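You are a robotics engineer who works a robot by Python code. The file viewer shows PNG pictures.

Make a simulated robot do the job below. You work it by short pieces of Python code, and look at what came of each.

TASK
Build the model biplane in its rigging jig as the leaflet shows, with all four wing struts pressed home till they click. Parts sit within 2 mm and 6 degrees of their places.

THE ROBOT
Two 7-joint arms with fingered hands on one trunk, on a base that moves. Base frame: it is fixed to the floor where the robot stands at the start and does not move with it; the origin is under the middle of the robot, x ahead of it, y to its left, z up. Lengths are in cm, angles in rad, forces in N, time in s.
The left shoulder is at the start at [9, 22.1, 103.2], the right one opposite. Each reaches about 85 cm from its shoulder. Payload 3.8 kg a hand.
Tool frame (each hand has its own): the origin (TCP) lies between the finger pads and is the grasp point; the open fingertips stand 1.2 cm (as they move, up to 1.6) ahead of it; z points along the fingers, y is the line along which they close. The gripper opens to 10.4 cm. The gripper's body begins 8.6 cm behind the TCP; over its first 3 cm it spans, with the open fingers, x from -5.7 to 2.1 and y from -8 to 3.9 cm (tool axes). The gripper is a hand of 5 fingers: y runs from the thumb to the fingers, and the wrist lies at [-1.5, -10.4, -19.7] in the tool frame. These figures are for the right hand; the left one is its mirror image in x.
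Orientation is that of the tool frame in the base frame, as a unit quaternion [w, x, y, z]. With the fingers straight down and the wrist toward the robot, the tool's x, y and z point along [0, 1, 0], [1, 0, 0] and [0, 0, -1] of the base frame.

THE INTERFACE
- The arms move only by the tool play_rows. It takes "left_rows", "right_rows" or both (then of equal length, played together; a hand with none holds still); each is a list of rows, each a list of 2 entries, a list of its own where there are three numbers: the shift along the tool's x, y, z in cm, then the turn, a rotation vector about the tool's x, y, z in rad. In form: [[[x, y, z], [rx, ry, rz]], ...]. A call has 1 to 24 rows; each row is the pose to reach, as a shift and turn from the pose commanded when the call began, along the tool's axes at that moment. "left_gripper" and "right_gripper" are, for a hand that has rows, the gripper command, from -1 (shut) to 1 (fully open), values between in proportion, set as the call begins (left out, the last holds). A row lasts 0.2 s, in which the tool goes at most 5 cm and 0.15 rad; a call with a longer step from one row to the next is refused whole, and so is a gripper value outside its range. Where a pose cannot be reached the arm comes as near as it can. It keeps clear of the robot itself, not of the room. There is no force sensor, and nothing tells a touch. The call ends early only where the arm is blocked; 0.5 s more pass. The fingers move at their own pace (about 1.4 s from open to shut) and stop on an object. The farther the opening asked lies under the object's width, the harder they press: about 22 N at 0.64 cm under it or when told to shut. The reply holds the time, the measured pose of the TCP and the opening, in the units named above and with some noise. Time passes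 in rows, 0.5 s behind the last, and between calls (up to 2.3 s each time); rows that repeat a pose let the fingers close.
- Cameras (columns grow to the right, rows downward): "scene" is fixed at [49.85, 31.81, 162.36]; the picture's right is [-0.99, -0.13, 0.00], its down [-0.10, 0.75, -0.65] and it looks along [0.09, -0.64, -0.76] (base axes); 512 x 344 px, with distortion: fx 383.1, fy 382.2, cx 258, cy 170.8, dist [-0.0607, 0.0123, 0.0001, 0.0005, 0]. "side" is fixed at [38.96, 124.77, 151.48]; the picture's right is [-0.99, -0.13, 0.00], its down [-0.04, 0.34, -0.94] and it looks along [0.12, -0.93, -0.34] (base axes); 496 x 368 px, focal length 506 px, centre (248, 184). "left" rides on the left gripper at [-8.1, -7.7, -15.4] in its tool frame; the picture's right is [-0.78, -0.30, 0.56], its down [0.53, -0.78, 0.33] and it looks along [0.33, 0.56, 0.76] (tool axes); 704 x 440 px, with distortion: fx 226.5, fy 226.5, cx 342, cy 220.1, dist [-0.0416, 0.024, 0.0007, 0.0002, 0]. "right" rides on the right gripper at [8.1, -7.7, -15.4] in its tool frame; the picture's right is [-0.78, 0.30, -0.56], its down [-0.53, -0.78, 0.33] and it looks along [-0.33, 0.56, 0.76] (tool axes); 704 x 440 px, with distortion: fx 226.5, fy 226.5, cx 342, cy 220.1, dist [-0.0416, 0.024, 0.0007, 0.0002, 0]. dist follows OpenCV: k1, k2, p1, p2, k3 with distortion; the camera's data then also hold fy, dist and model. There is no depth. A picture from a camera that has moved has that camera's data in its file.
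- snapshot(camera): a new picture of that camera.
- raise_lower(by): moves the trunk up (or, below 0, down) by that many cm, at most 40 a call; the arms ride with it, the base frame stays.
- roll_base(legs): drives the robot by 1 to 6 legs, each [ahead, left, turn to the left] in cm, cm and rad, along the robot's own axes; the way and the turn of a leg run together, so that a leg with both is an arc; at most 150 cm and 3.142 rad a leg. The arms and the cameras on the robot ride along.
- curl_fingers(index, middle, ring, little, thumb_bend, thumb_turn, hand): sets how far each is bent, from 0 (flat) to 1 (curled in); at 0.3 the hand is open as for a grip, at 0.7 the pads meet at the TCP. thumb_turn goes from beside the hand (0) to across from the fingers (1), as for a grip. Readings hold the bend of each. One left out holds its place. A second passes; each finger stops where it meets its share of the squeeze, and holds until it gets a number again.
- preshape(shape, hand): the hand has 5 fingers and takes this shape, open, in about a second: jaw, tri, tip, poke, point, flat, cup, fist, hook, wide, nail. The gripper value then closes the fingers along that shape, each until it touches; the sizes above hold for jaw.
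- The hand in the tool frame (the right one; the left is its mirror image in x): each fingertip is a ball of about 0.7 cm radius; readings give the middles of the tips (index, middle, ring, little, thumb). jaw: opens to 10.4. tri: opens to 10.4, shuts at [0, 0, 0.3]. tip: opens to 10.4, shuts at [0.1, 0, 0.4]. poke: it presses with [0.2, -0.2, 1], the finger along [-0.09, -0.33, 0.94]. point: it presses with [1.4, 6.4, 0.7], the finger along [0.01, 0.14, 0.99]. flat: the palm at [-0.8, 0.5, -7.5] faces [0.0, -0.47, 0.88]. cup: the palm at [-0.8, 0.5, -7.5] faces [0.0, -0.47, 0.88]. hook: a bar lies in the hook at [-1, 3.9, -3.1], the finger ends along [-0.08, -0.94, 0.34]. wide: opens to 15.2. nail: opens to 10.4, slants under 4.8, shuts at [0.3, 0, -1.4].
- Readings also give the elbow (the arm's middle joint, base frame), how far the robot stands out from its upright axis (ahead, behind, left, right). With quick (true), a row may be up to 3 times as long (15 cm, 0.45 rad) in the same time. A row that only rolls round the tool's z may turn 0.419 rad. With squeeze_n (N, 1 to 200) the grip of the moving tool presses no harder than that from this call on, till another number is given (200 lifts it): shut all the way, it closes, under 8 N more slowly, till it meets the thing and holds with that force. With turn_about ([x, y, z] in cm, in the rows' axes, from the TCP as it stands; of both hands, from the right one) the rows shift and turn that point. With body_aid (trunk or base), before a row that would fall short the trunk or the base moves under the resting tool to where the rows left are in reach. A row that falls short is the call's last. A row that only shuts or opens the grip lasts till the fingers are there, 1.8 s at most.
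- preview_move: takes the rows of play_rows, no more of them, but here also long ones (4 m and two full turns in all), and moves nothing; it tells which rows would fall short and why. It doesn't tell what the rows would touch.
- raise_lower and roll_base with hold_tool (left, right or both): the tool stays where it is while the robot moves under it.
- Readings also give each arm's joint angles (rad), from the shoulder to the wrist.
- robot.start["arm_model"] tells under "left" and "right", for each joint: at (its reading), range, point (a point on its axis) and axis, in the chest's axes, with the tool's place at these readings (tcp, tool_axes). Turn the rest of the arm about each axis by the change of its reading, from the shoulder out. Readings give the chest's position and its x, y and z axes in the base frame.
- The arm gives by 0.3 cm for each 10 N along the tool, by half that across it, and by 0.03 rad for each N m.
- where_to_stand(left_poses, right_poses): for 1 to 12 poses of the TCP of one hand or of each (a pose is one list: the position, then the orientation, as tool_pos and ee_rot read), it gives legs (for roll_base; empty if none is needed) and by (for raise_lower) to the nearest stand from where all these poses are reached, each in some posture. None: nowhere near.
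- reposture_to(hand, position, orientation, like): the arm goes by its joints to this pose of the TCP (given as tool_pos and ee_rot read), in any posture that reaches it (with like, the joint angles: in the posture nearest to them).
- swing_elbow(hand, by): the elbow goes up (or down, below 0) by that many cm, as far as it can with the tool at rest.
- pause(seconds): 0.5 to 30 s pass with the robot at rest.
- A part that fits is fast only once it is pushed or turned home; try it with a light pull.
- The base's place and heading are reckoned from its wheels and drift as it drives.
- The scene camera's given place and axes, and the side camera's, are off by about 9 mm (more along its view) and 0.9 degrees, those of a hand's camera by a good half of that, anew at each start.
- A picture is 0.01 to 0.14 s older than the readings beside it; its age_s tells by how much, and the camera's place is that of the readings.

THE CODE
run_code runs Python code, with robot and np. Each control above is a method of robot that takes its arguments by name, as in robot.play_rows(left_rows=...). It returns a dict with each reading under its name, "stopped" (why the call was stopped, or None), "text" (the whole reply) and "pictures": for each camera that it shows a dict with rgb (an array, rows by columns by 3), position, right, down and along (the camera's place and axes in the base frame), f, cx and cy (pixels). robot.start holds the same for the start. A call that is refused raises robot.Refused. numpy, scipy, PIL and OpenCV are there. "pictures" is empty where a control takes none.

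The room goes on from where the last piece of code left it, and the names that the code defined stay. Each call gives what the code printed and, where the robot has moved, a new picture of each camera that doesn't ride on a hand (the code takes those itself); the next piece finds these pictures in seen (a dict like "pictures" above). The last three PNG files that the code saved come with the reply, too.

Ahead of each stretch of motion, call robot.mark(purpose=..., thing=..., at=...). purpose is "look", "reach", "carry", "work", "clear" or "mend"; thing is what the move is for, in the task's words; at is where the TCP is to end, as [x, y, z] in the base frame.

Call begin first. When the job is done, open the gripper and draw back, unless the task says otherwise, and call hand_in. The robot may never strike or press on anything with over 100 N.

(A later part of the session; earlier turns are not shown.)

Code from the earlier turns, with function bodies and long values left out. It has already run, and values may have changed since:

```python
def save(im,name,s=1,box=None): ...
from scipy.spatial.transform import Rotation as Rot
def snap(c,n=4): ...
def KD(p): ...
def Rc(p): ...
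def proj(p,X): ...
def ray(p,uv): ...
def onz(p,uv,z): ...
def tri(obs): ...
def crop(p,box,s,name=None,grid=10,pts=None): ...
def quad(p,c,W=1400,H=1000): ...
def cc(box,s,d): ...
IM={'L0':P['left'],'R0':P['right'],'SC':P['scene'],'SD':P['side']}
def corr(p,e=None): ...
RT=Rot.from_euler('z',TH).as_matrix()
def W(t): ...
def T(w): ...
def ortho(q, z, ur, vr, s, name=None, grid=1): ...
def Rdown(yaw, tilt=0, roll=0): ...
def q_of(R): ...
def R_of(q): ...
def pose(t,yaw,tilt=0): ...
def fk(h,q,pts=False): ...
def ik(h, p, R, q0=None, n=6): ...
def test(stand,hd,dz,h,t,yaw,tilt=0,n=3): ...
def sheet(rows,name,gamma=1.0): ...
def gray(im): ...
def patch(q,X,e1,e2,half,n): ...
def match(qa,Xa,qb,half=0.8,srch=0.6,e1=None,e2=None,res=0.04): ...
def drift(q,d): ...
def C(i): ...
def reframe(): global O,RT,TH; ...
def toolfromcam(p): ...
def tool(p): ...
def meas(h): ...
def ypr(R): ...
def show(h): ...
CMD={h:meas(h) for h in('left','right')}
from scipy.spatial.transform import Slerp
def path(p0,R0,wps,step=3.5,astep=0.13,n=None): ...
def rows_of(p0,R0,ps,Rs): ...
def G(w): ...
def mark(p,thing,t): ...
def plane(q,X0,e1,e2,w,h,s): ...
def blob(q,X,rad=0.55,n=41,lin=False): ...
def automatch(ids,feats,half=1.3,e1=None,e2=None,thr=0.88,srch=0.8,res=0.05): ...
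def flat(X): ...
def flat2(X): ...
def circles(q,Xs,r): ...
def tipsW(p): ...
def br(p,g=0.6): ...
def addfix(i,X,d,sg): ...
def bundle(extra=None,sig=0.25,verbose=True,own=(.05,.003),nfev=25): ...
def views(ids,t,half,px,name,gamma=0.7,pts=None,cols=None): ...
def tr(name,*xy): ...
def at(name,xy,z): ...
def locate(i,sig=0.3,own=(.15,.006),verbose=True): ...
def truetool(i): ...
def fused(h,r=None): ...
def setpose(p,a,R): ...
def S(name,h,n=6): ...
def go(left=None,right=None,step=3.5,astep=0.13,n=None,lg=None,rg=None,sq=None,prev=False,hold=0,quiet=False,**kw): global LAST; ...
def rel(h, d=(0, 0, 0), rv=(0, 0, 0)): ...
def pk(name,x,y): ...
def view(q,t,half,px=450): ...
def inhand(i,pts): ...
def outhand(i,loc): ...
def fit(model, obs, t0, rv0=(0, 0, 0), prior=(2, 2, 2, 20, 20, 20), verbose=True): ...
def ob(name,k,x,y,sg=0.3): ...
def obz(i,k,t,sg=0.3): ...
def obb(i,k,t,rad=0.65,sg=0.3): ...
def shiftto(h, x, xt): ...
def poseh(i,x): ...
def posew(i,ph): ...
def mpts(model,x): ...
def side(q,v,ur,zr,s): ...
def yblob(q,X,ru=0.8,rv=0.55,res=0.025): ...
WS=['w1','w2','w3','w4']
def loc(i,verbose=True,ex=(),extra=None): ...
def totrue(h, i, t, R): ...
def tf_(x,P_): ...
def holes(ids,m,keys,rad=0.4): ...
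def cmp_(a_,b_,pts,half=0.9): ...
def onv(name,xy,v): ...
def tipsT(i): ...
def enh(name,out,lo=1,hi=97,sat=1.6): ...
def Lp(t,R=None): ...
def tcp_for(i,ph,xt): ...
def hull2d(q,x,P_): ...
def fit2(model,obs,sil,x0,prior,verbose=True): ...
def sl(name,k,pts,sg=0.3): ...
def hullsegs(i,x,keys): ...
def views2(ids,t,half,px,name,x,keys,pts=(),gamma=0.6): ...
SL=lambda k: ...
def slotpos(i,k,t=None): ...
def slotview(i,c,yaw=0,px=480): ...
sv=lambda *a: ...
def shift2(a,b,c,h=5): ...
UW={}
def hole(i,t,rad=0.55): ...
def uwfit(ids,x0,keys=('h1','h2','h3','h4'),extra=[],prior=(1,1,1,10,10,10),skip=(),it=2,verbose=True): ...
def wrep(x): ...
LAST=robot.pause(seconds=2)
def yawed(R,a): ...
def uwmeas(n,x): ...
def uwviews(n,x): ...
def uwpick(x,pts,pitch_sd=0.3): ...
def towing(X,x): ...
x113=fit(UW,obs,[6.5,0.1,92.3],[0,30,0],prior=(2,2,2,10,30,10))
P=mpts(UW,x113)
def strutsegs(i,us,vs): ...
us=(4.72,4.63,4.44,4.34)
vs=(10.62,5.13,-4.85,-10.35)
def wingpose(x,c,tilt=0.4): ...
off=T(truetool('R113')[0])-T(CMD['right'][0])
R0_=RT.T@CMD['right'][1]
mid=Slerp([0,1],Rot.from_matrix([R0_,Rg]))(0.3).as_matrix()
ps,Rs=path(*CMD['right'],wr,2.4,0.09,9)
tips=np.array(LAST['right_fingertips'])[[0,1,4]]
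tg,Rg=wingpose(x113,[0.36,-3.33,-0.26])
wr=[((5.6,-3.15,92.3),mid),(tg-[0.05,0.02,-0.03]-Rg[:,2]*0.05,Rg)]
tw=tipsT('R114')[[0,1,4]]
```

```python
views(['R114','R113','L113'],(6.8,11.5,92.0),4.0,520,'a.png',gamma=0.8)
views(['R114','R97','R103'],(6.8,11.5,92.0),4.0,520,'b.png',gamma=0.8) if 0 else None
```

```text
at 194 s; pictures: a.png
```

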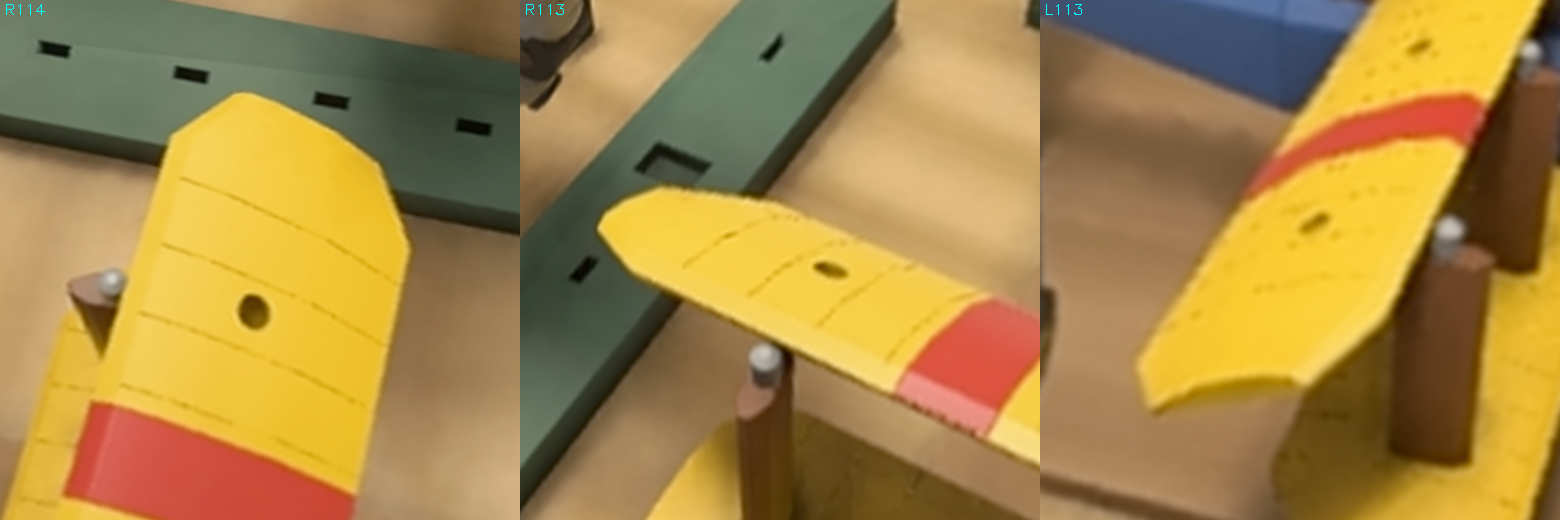

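```python
res={}
for k,p in [('A',[(411,250),(1138,365)]),('B',[(379,165),(1153,411)]),('F',[(236,93),(597,227),(1305,388)]),('D',[(170,137),(633,273)]),('h1',[(254,311),(831,269),(1314,222)]),('redLE',[(90,402),(893,393),(1466,147)]),('redTE',[(356,493),(1243,200)]),('pin1',[(112,281),(764,357),(1449,229)])]:
    X,r=tr('a.png',*p); res[k]=X; print(k,X.round(2),towing(X,x113).round(2),r,UW.get(k))
d=res['A']-res['D'];print(np.degrees(np.arctan2(-d[2],d[0])), np.degrees(np.arctan2(0.08,4.62)))
```

```text
A [ 9.11 12.82 90.26] [ 2.79 12.73 -0.56] 0.6 [ 2.67 12.77 -0.42]
B [ 8.29 14.06 90.69] [ 1.83 13.95 -0.59] 0.8 [ 1.775 13.98  -0.48 ]
F [ 5.83 14.22 92.13] [-1.03 14.01 -0.52] 1.0 [-1.06 14.   -0.48]
D [ 5.07 12.98 92.62] [-1.89 12.74 -0.45] 0.3 [-1.938 12.755 -0.324]
h1 [ 6.88 10.66 92.13] [ 0.01 10.48  0.  ] 0.6 [ 0.  10.5  0. ]
redLE [ 4.94  8.7  92.71] [-1.89  8.46 -0.42] 0.7 None
redTE [ 8.92  8.54 90.53] [ 2.65  8.45 -0.41] 0.4 None
pin1 [ 4.74 10.59 92.48] [-2.03 10.34 -0.72] 0.8 None
30.387984147095537 0.9920355659886199
at 194 s; pictures: none, as the robot has not moved
```

```python
d=Rg[:,2]*0.18-Rg[:,1]*0.02
go(right=[rel('right',d,(0,-0.3,0))],n=1)
S('R115','right');loc('R115',ex=WS)
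tw=tipsT('R115')[[0,1,4]];print(tw,towing(tw,x113))
```

```text
right T [ 6.602 -3.167 91.839] ypr [-2.3  29.1  -0.89] err [ 0.109  0.007 -0.016] [ 0.03  0.06 -0.06] w 6.06 q [ 1.93  0.5  -1.34  1.72  1.54 -1.79  1.23]
R115 n 7 rms 0.11 {} own [-0.051 -0.011 -0.042 -0.001  0.     0.001] tool [ 6.587 -3.098 91.854] [-2.241 29.101 -0.857] minus given [-0.014  0.068  0.016]
    []
[[ 9.631 -2.473 89.728]
 [ 9.7   -4.126 89.681]
 [ 3.204 -3.001 93.361]] [[ 4.031 -2.522 -0.731]
 [ 4.171 -4.172 -0.734]
 [-3.329 -3.304 -0.662]]
at 195 s; pictures: scene, side
```

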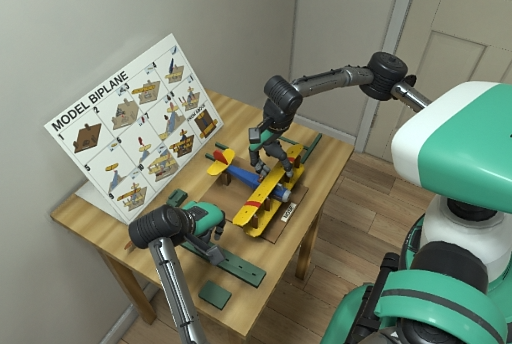

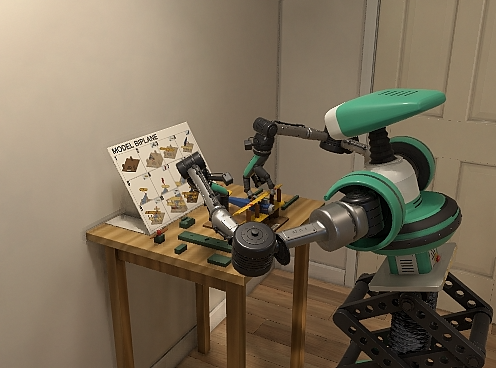

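```python
go(right=[rel('right')],n=2,rg=-1,sq=8)
S('R116','right');S('L116','left');loc('R116',ex=WS);loc('L116',ex=WS)
tw=tipsT('R116')[[0,1,4]];print(tw,towing(tw,x113),LAST['right_fingertips'])
views(['L116','R116'],(6.5,1,92),9,750,'b.png',gamma=0.6,pts=[P[k] for k in P])
uwviews(116,x113)
```

```text
right T [ 6.603 -3.157 91.826] ypr [-2.3  29.11 -0.89] err [ 0.111  0.016 -0.028] [ 0.03  0.06 -0.06] w 3.98 q [ 1.93  0.5  -1.34  1.72  1.54 -1.79  1.23]
R116 n 7 rms 0.11 {} own [-0.056 -0.016 -0.034 -0.     0.001  0.001] tool [ 6.589 -3.082 91.831] [-2.229 29.117 -0.848] minus given [-0.014  0.075  0.005]
    []
L116 n 12 rms 0.11 {} own [ 0.073  0.063 -0.055  0.001  0.001 -0.   ] tool [ 9.282 20.562 91.25 ] [-90.127  -0.1     0.069] minus given [-0.026  0.106 -0.015]
    ['n0']
[[ 8.786 -2.423 90.198]
 [ 8.631 -4.058 90.22 ]
 [ 3.919 -3.023 92.976]] [[ 3.062 -2.506 -0.729]
 [ 2.973 -4.146 -0.781]
 [-2.517 -3.298 -0.653]] [[0.75, 2.69, 0.36], [-0.89, 2.6, 0.41], [-2.47, -0.81, -5.88], [-3.58, -0.76, -6.54], [-0.04, -2.89, 0.3]]
at 196 s; pictures: scene, side, b.png, a.png
```

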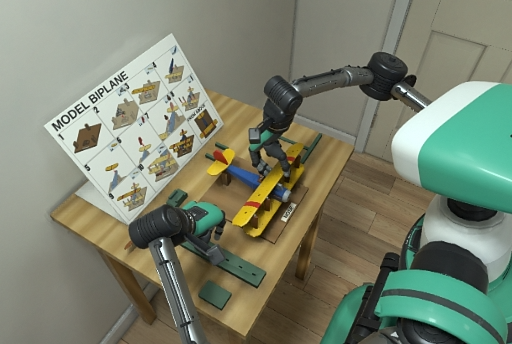

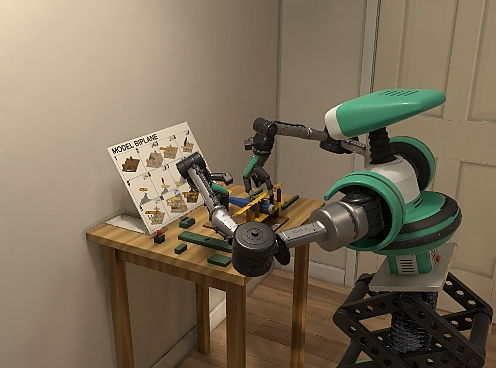

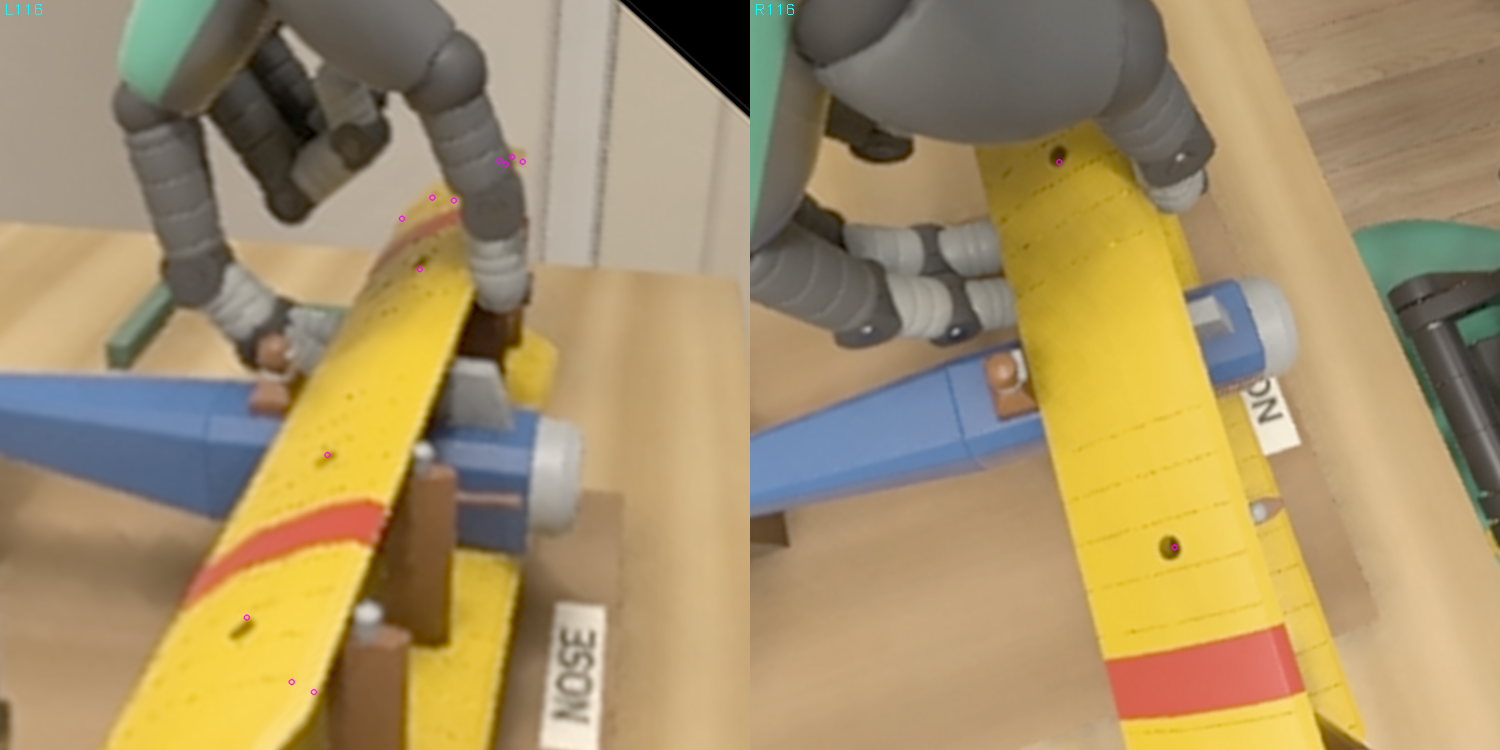

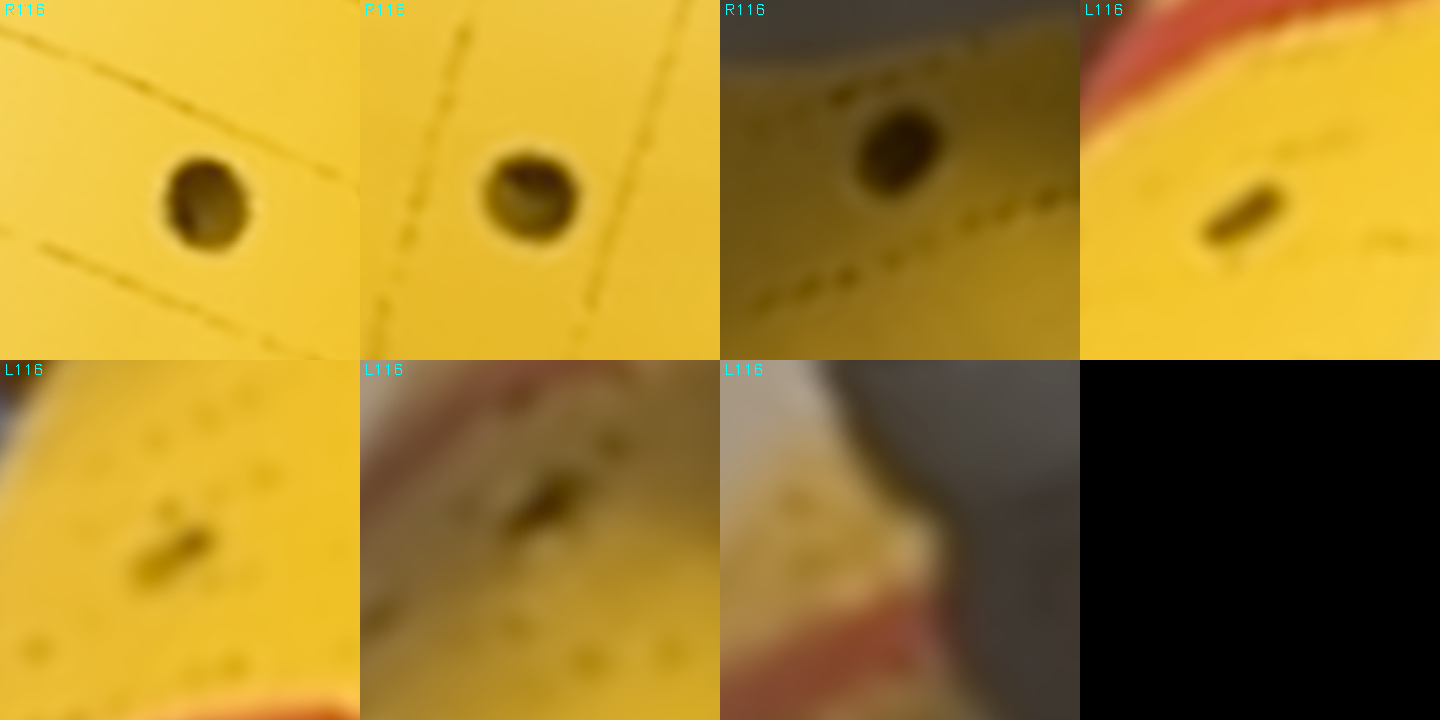

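```python
import inspect
x116=uwpick(x113,[(206,205),(532,197),(899,151),(1243,214),(174,557),(545,507),None])
print(x116)
PU=poseh('R116',x116)
print(PU)
```

```text
h1 ri [0.03 0.31] h2 ri [-0.04  0.14] h3 ri [-0.41 -0.08] h1 le [-0.2   0.17] h2 le [-0.4   0.16] h3 le [-0.2  -0.06] 
pose [ 6.576  0.166 92.336 -2.069 28.954 -2.998] sd [0.011 0.009 0.02  0.152 0.3   0.082]
holes [[7.008, 10.645, 91.837], [6.782, 5.156, 92.099], [6.37, -4.824, 92.574], [6.144, -10.313, 92.835]] TE-up deg -28.87 h1-end up deg -2.72
[ 6.576  0.166 92.336 -2.069 28.954 -2.998]
(array([ 3.24 , -0.367, -0.421]), array([[-0.025,  0.999,  0.026],
       [ 1.   ,  0.025, -0.003],
       [-0.004,  0.026, -1.   ]]))
at 196 s; pictures: none, as the robot has not moved
```

View /tmp/a.png

```text
The path /tmp/a.png does not exist. Please provide a valid path.
```

```python
import os
print(os.getcwd())
print(list(IM.keys())[-8:])
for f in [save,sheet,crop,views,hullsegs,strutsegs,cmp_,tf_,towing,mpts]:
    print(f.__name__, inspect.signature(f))
print(CMD['right'][0], CMD['left'][0])
print(truetool('R116'))
print(tipsT('R116'))
from PIL import Image
im=np.vstack([IM['R116']['rgb'],IM['L116']['rgb']])
Image.fromarray(im).resize((1408,1760),Image.LANCZOS).save('b.png')
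```

```text
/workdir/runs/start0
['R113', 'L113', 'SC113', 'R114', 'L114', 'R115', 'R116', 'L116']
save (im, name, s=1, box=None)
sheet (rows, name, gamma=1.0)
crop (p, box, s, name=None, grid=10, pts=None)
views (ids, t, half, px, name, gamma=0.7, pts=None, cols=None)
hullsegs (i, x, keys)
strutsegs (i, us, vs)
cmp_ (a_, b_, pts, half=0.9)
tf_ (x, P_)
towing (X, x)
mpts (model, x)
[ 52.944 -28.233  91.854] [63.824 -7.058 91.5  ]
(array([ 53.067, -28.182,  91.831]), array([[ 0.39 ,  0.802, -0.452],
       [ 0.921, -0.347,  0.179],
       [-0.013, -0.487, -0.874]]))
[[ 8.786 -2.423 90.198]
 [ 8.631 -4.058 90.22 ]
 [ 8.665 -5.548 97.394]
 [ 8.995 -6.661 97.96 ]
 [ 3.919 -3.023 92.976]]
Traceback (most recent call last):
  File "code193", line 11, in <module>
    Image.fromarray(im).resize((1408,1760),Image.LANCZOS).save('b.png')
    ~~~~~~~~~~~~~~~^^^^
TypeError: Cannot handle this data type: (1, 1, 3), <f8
at 196 s; pictures: none, as the robot has not moved
```

```python
im=np.vstack([IM['R116']['rgb'],IM['L116']['rgb']])
print(im.max())
Image.fromarray(np.clip(im,0,255).astype(np.uint8)).resize((1408,1760),Image.LANCZOS).save('b.png')
uwviews(116,x116)
```

```text
251.33333333333334
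at 196 s; pictures: b.png, a.png
```

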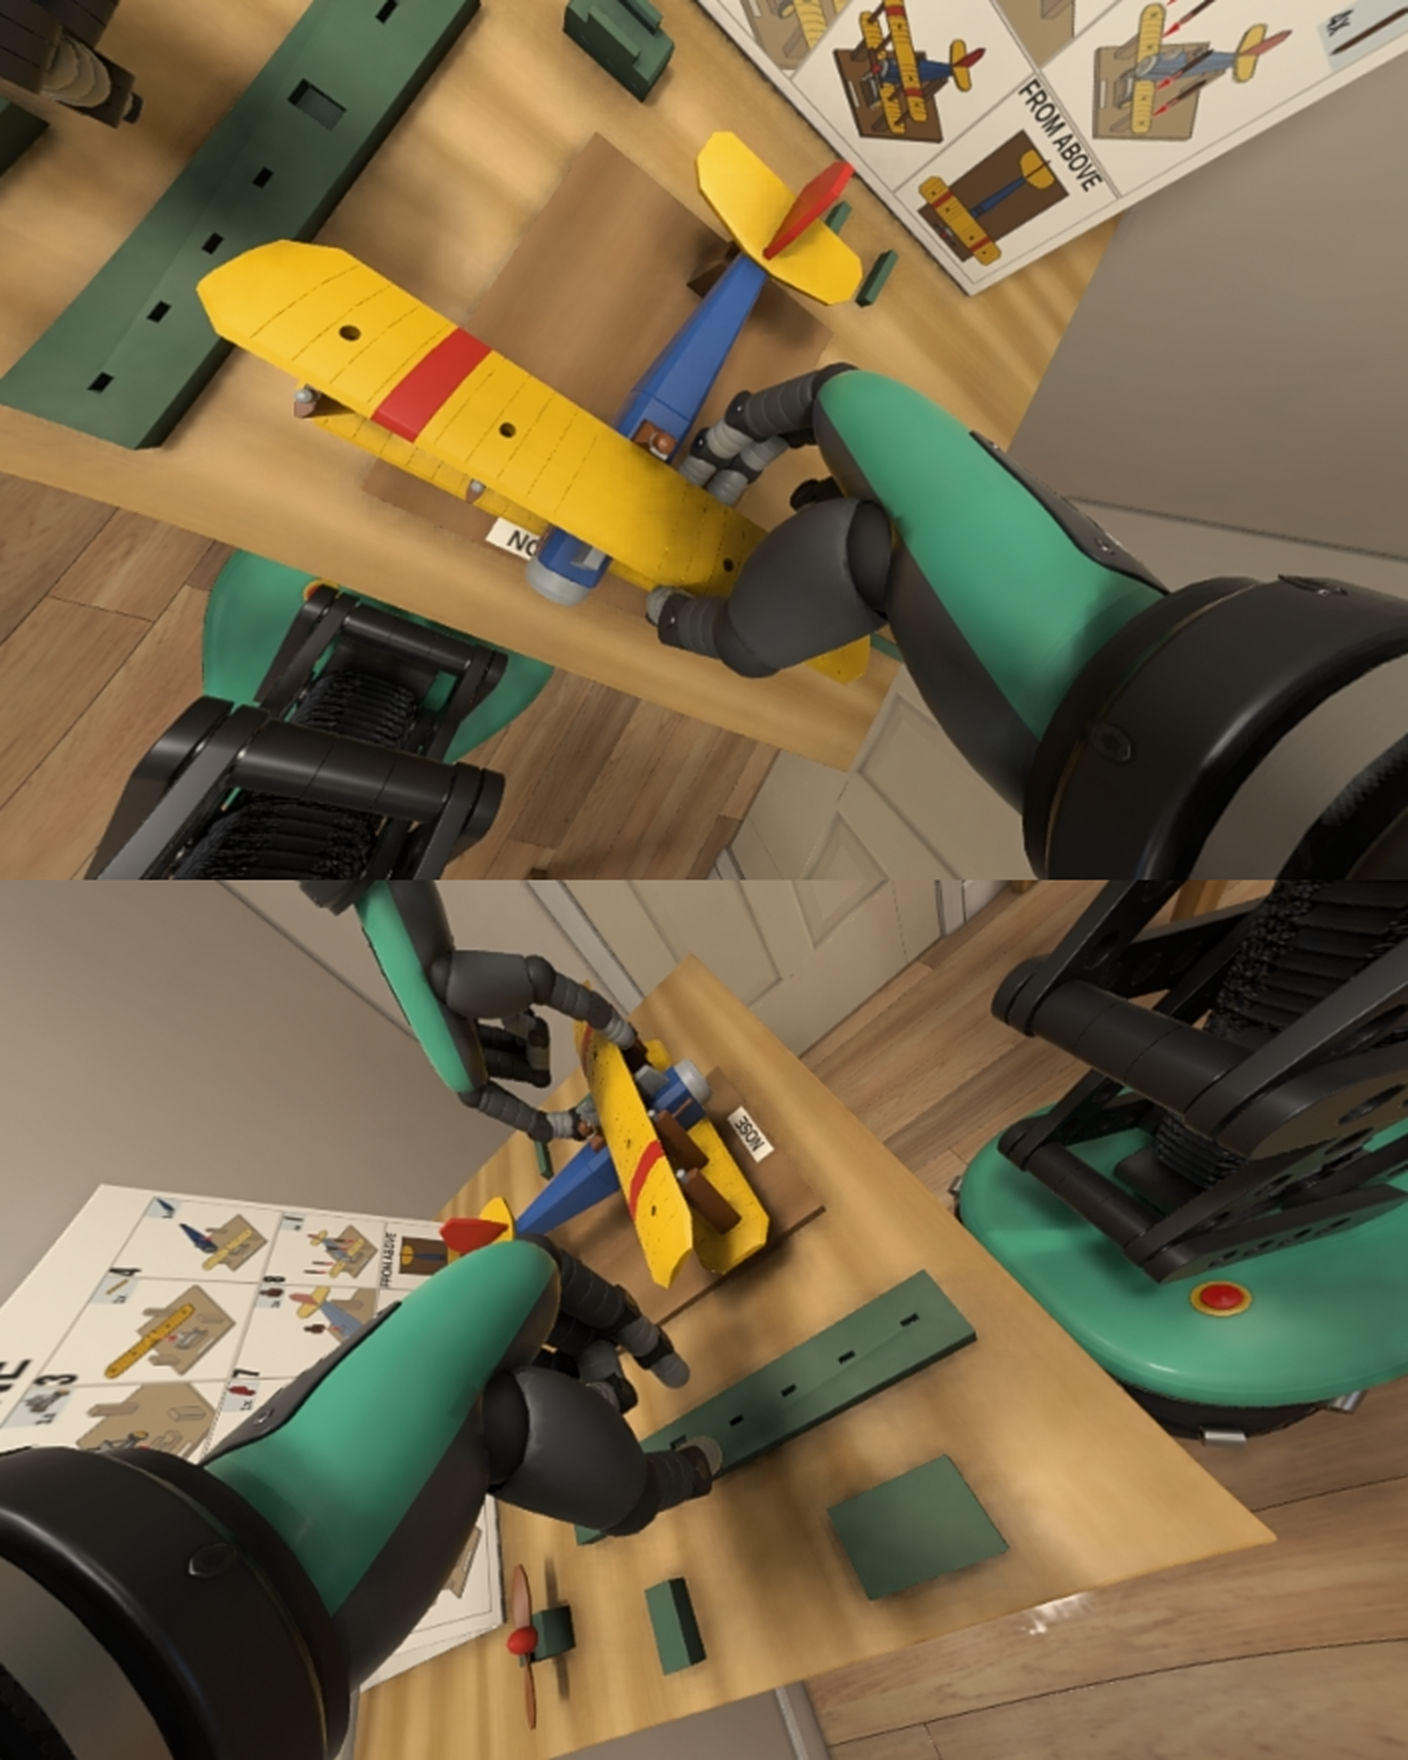

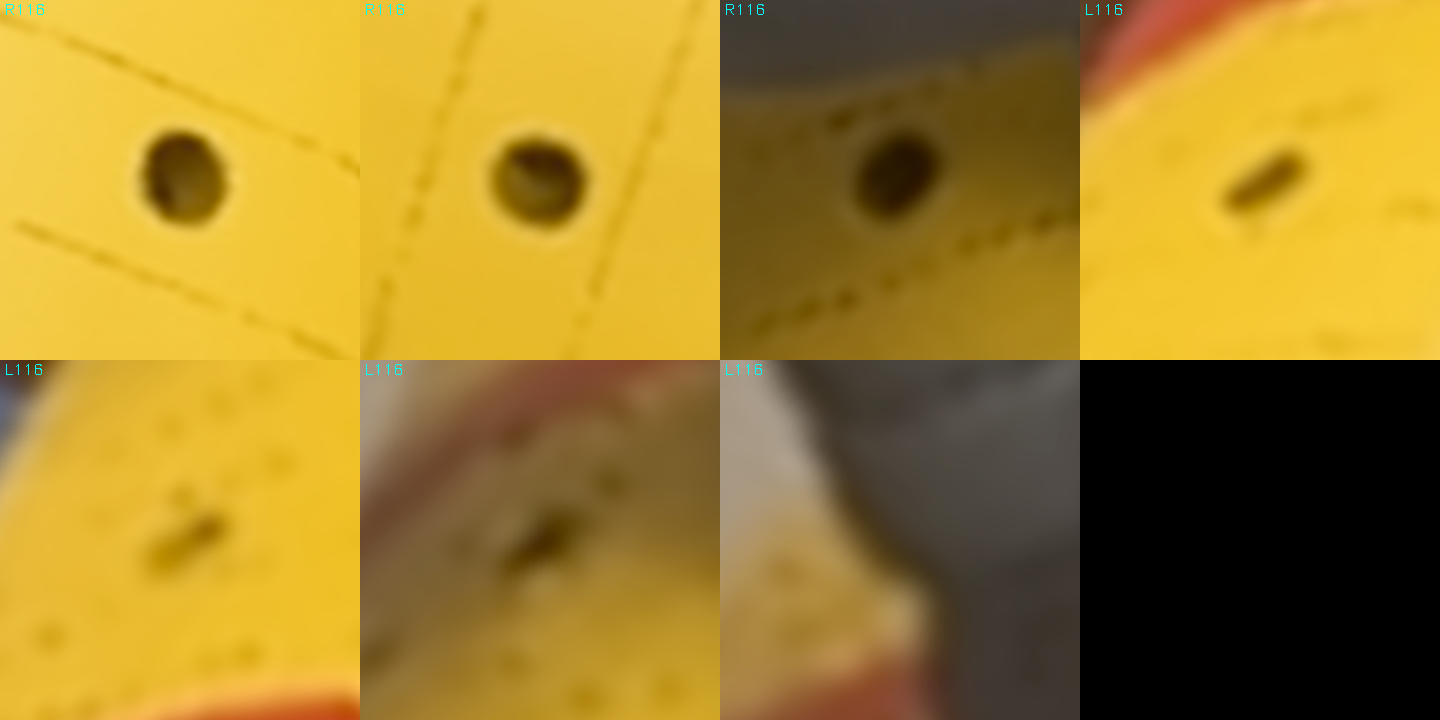

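```python
t0=T(CMD['right'][0]); R0=CMD['right'][1]
mark('mend','upper wing: lift it off the fuselage',t0+np.array([-0.08,0,1.3]))
go(right=[(t0+np.array([-0.08,0,1.3]),R0)],n=4,hold=1)
S('R117','right');S('L117','left')
loc('R117',ex=WS);loc('L117',ex=WS)
x117p=posew('R117',PU)
print(x117p)
uwviews(117,x117p)
```

```text
right T [ 6.488 -3.283 93.11 ] ypr [-23.42  29.04  -0.57] err [ 0.076 -0.109 -0.044] [ 0.29 -0.12 -0.19] w 2.7 q [ 2.    0.52 -1.4   1.73  1.6  -1.81  1.6 ]
R117 n 2 rms 0.09 {} own [-0.029 -0.045 -0.028 -0.002  0.     0.001] tool [ 6.557 -3.231 93.112] [-23.309  29.     -0.492] minus given [0.069 0.052 0.002]
    []
L117 n 13 rms 0.10 {} own [ 0.05   0.054 -0.052  0.     0.002 -0.001] tool [ 9.249 20.59  91.261] [-90.149  -0.096   0.087] minus given [0.003 0.082 0.011]
    ['n0', 'n1']
[  7.721  -0.201  93.634   3.608  28.871 -23.72 ]
at 198 s; pictures: scene, side, a.png
```

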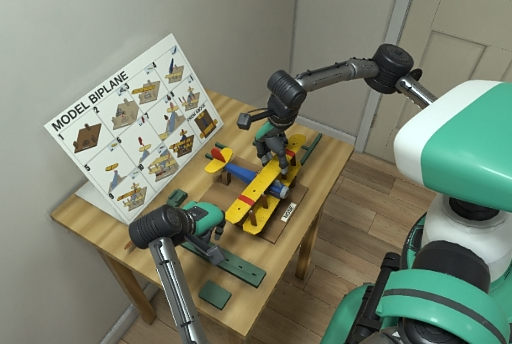

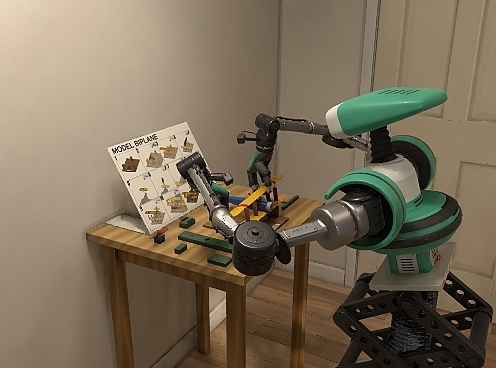

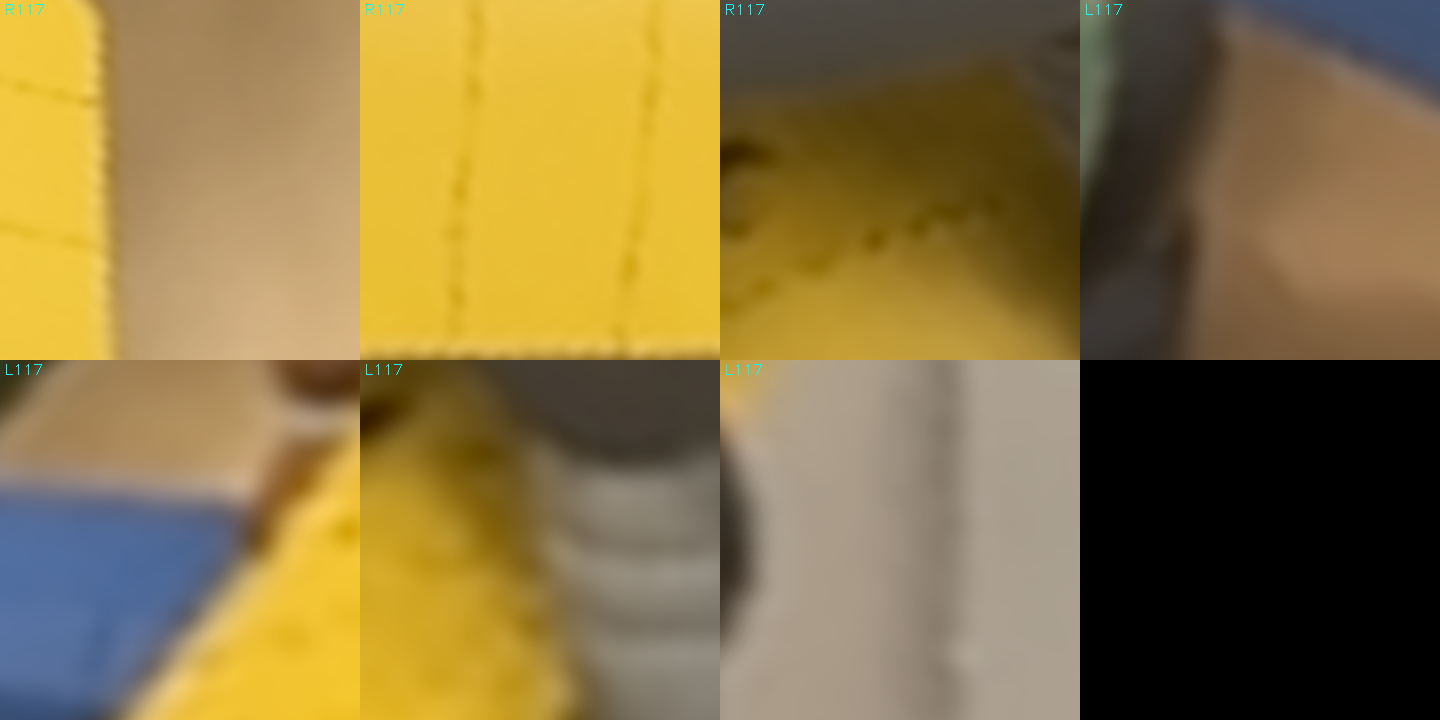

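```python
im=np.vstack([IM['R117']['rgb'],IM['L117']['rgb']])
Image.fromarray(np.clip(im,0,255).astype(np.uint8)).resize((1408,1760),Image.LANCZOS).save('b.png')
print(LAST['text'])
```

```text
clock: 197.9
left_tool_pos: [64.04, -7.17, 91.32]
left_ee_rot: [0.0, 0.983, -0.185, 0.001]
left_grip_width: 2.23
left_shape: tip
left_bend: [0.6, 0.93, 0.95, 0.96, 0.61, 1.0]
left_fingertips: [[0.01, 1.92, 0.43], [0.8, -0.36, -4.72], [2.47, -0.71, -5.56], [3.61, -0.9, -6.35], [0.01, -1.98, 0.3]]
left_joint angles: [1.588, 1.047, -1.021, 1.71, 1.997, -1.503, -0.885]
left_elbow: [49.54, 26.43, 100.27]
right_tool_pos: [52.8, -28.35, 93.2]
right_ee_rot: [-0.229, 0.893, 0.375, -0.101]
right_grip_width: 2.7
right_shape: tri
right_bend: [0.59, 0.65, 1.0, 1.0, 0.58, 1.0]
right_fingertips: [[0.89, 2.1, 0.36], [-0.93, 1.44, 0.2], [-2.47, -0.51, -6.5], [-3.63, -0.58, -7.11], [-0.09, -2.4, 0.35]]
right_joint angles: [1.998, 0.522, -1.398, 1.73, 1.595, -1.806, 1.602]
right_elbow: [29.32, -51.94, 107.87]
right joints allow a turn about the tool's z of: [1.396, -2.793]
trunk travel left (down, up): [-12.5, 33.1]
robot x, y, heading: [8.93, -7.22, -0.376]
stands out: [57.9, 38.7, 53.6, 40.9]
chest position: [13.76, -9.08, 104.51]
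chest axes: [[0.8933, -0.3521, -0.2794], [0.3666, 0.9304, -0.0001], [0.26, -0.1024, 0.9602]]
at 198 s; pictures: b.png
```

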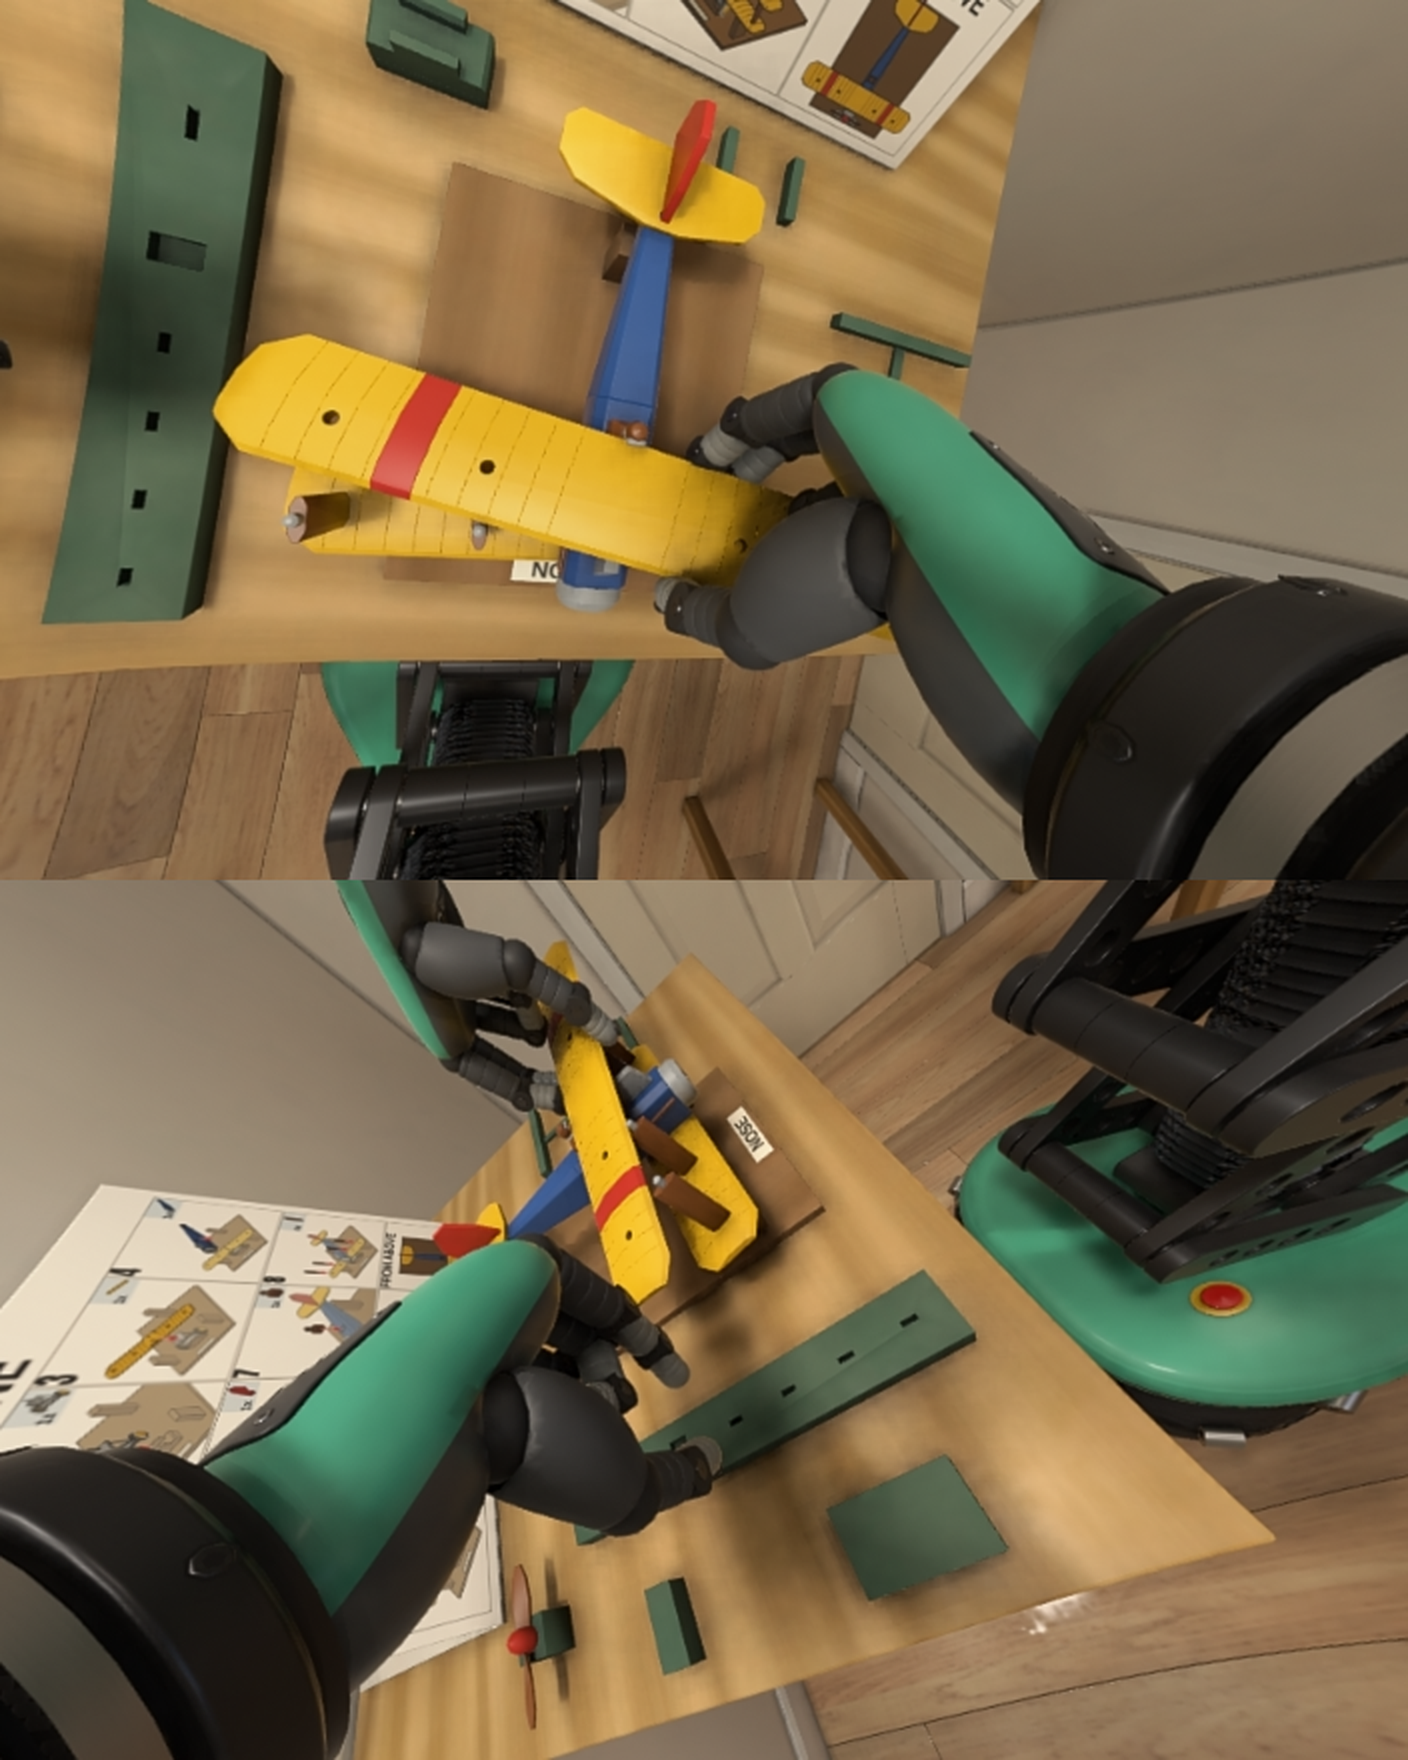

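```python
def big(i,box,s,gamma=0.8):
    a=IM[i]['rgb'][box[1]:box[3],box[0]:box[2]]
    a=(np.clip(a/255,0,1)**gamma*255).astype(np.uint8)
    return np.array(Image.fromarray(a).resize((a.shape[1]*s,a.shape[0]*s),Image.BICUBIC))
Image.fromarray(np.vstack([big('L116',(210,10,430,230),5)[:, :],]) ).save('a.png')
Image.fromarray(big('L117',(210,10,430,230),5)).save('b.png')
Image.fromarray(big('R117',(250,150,460,330),6)).save('c.png')
```

```text
at 198 s; pictures: a.png, b.png, c.png
```

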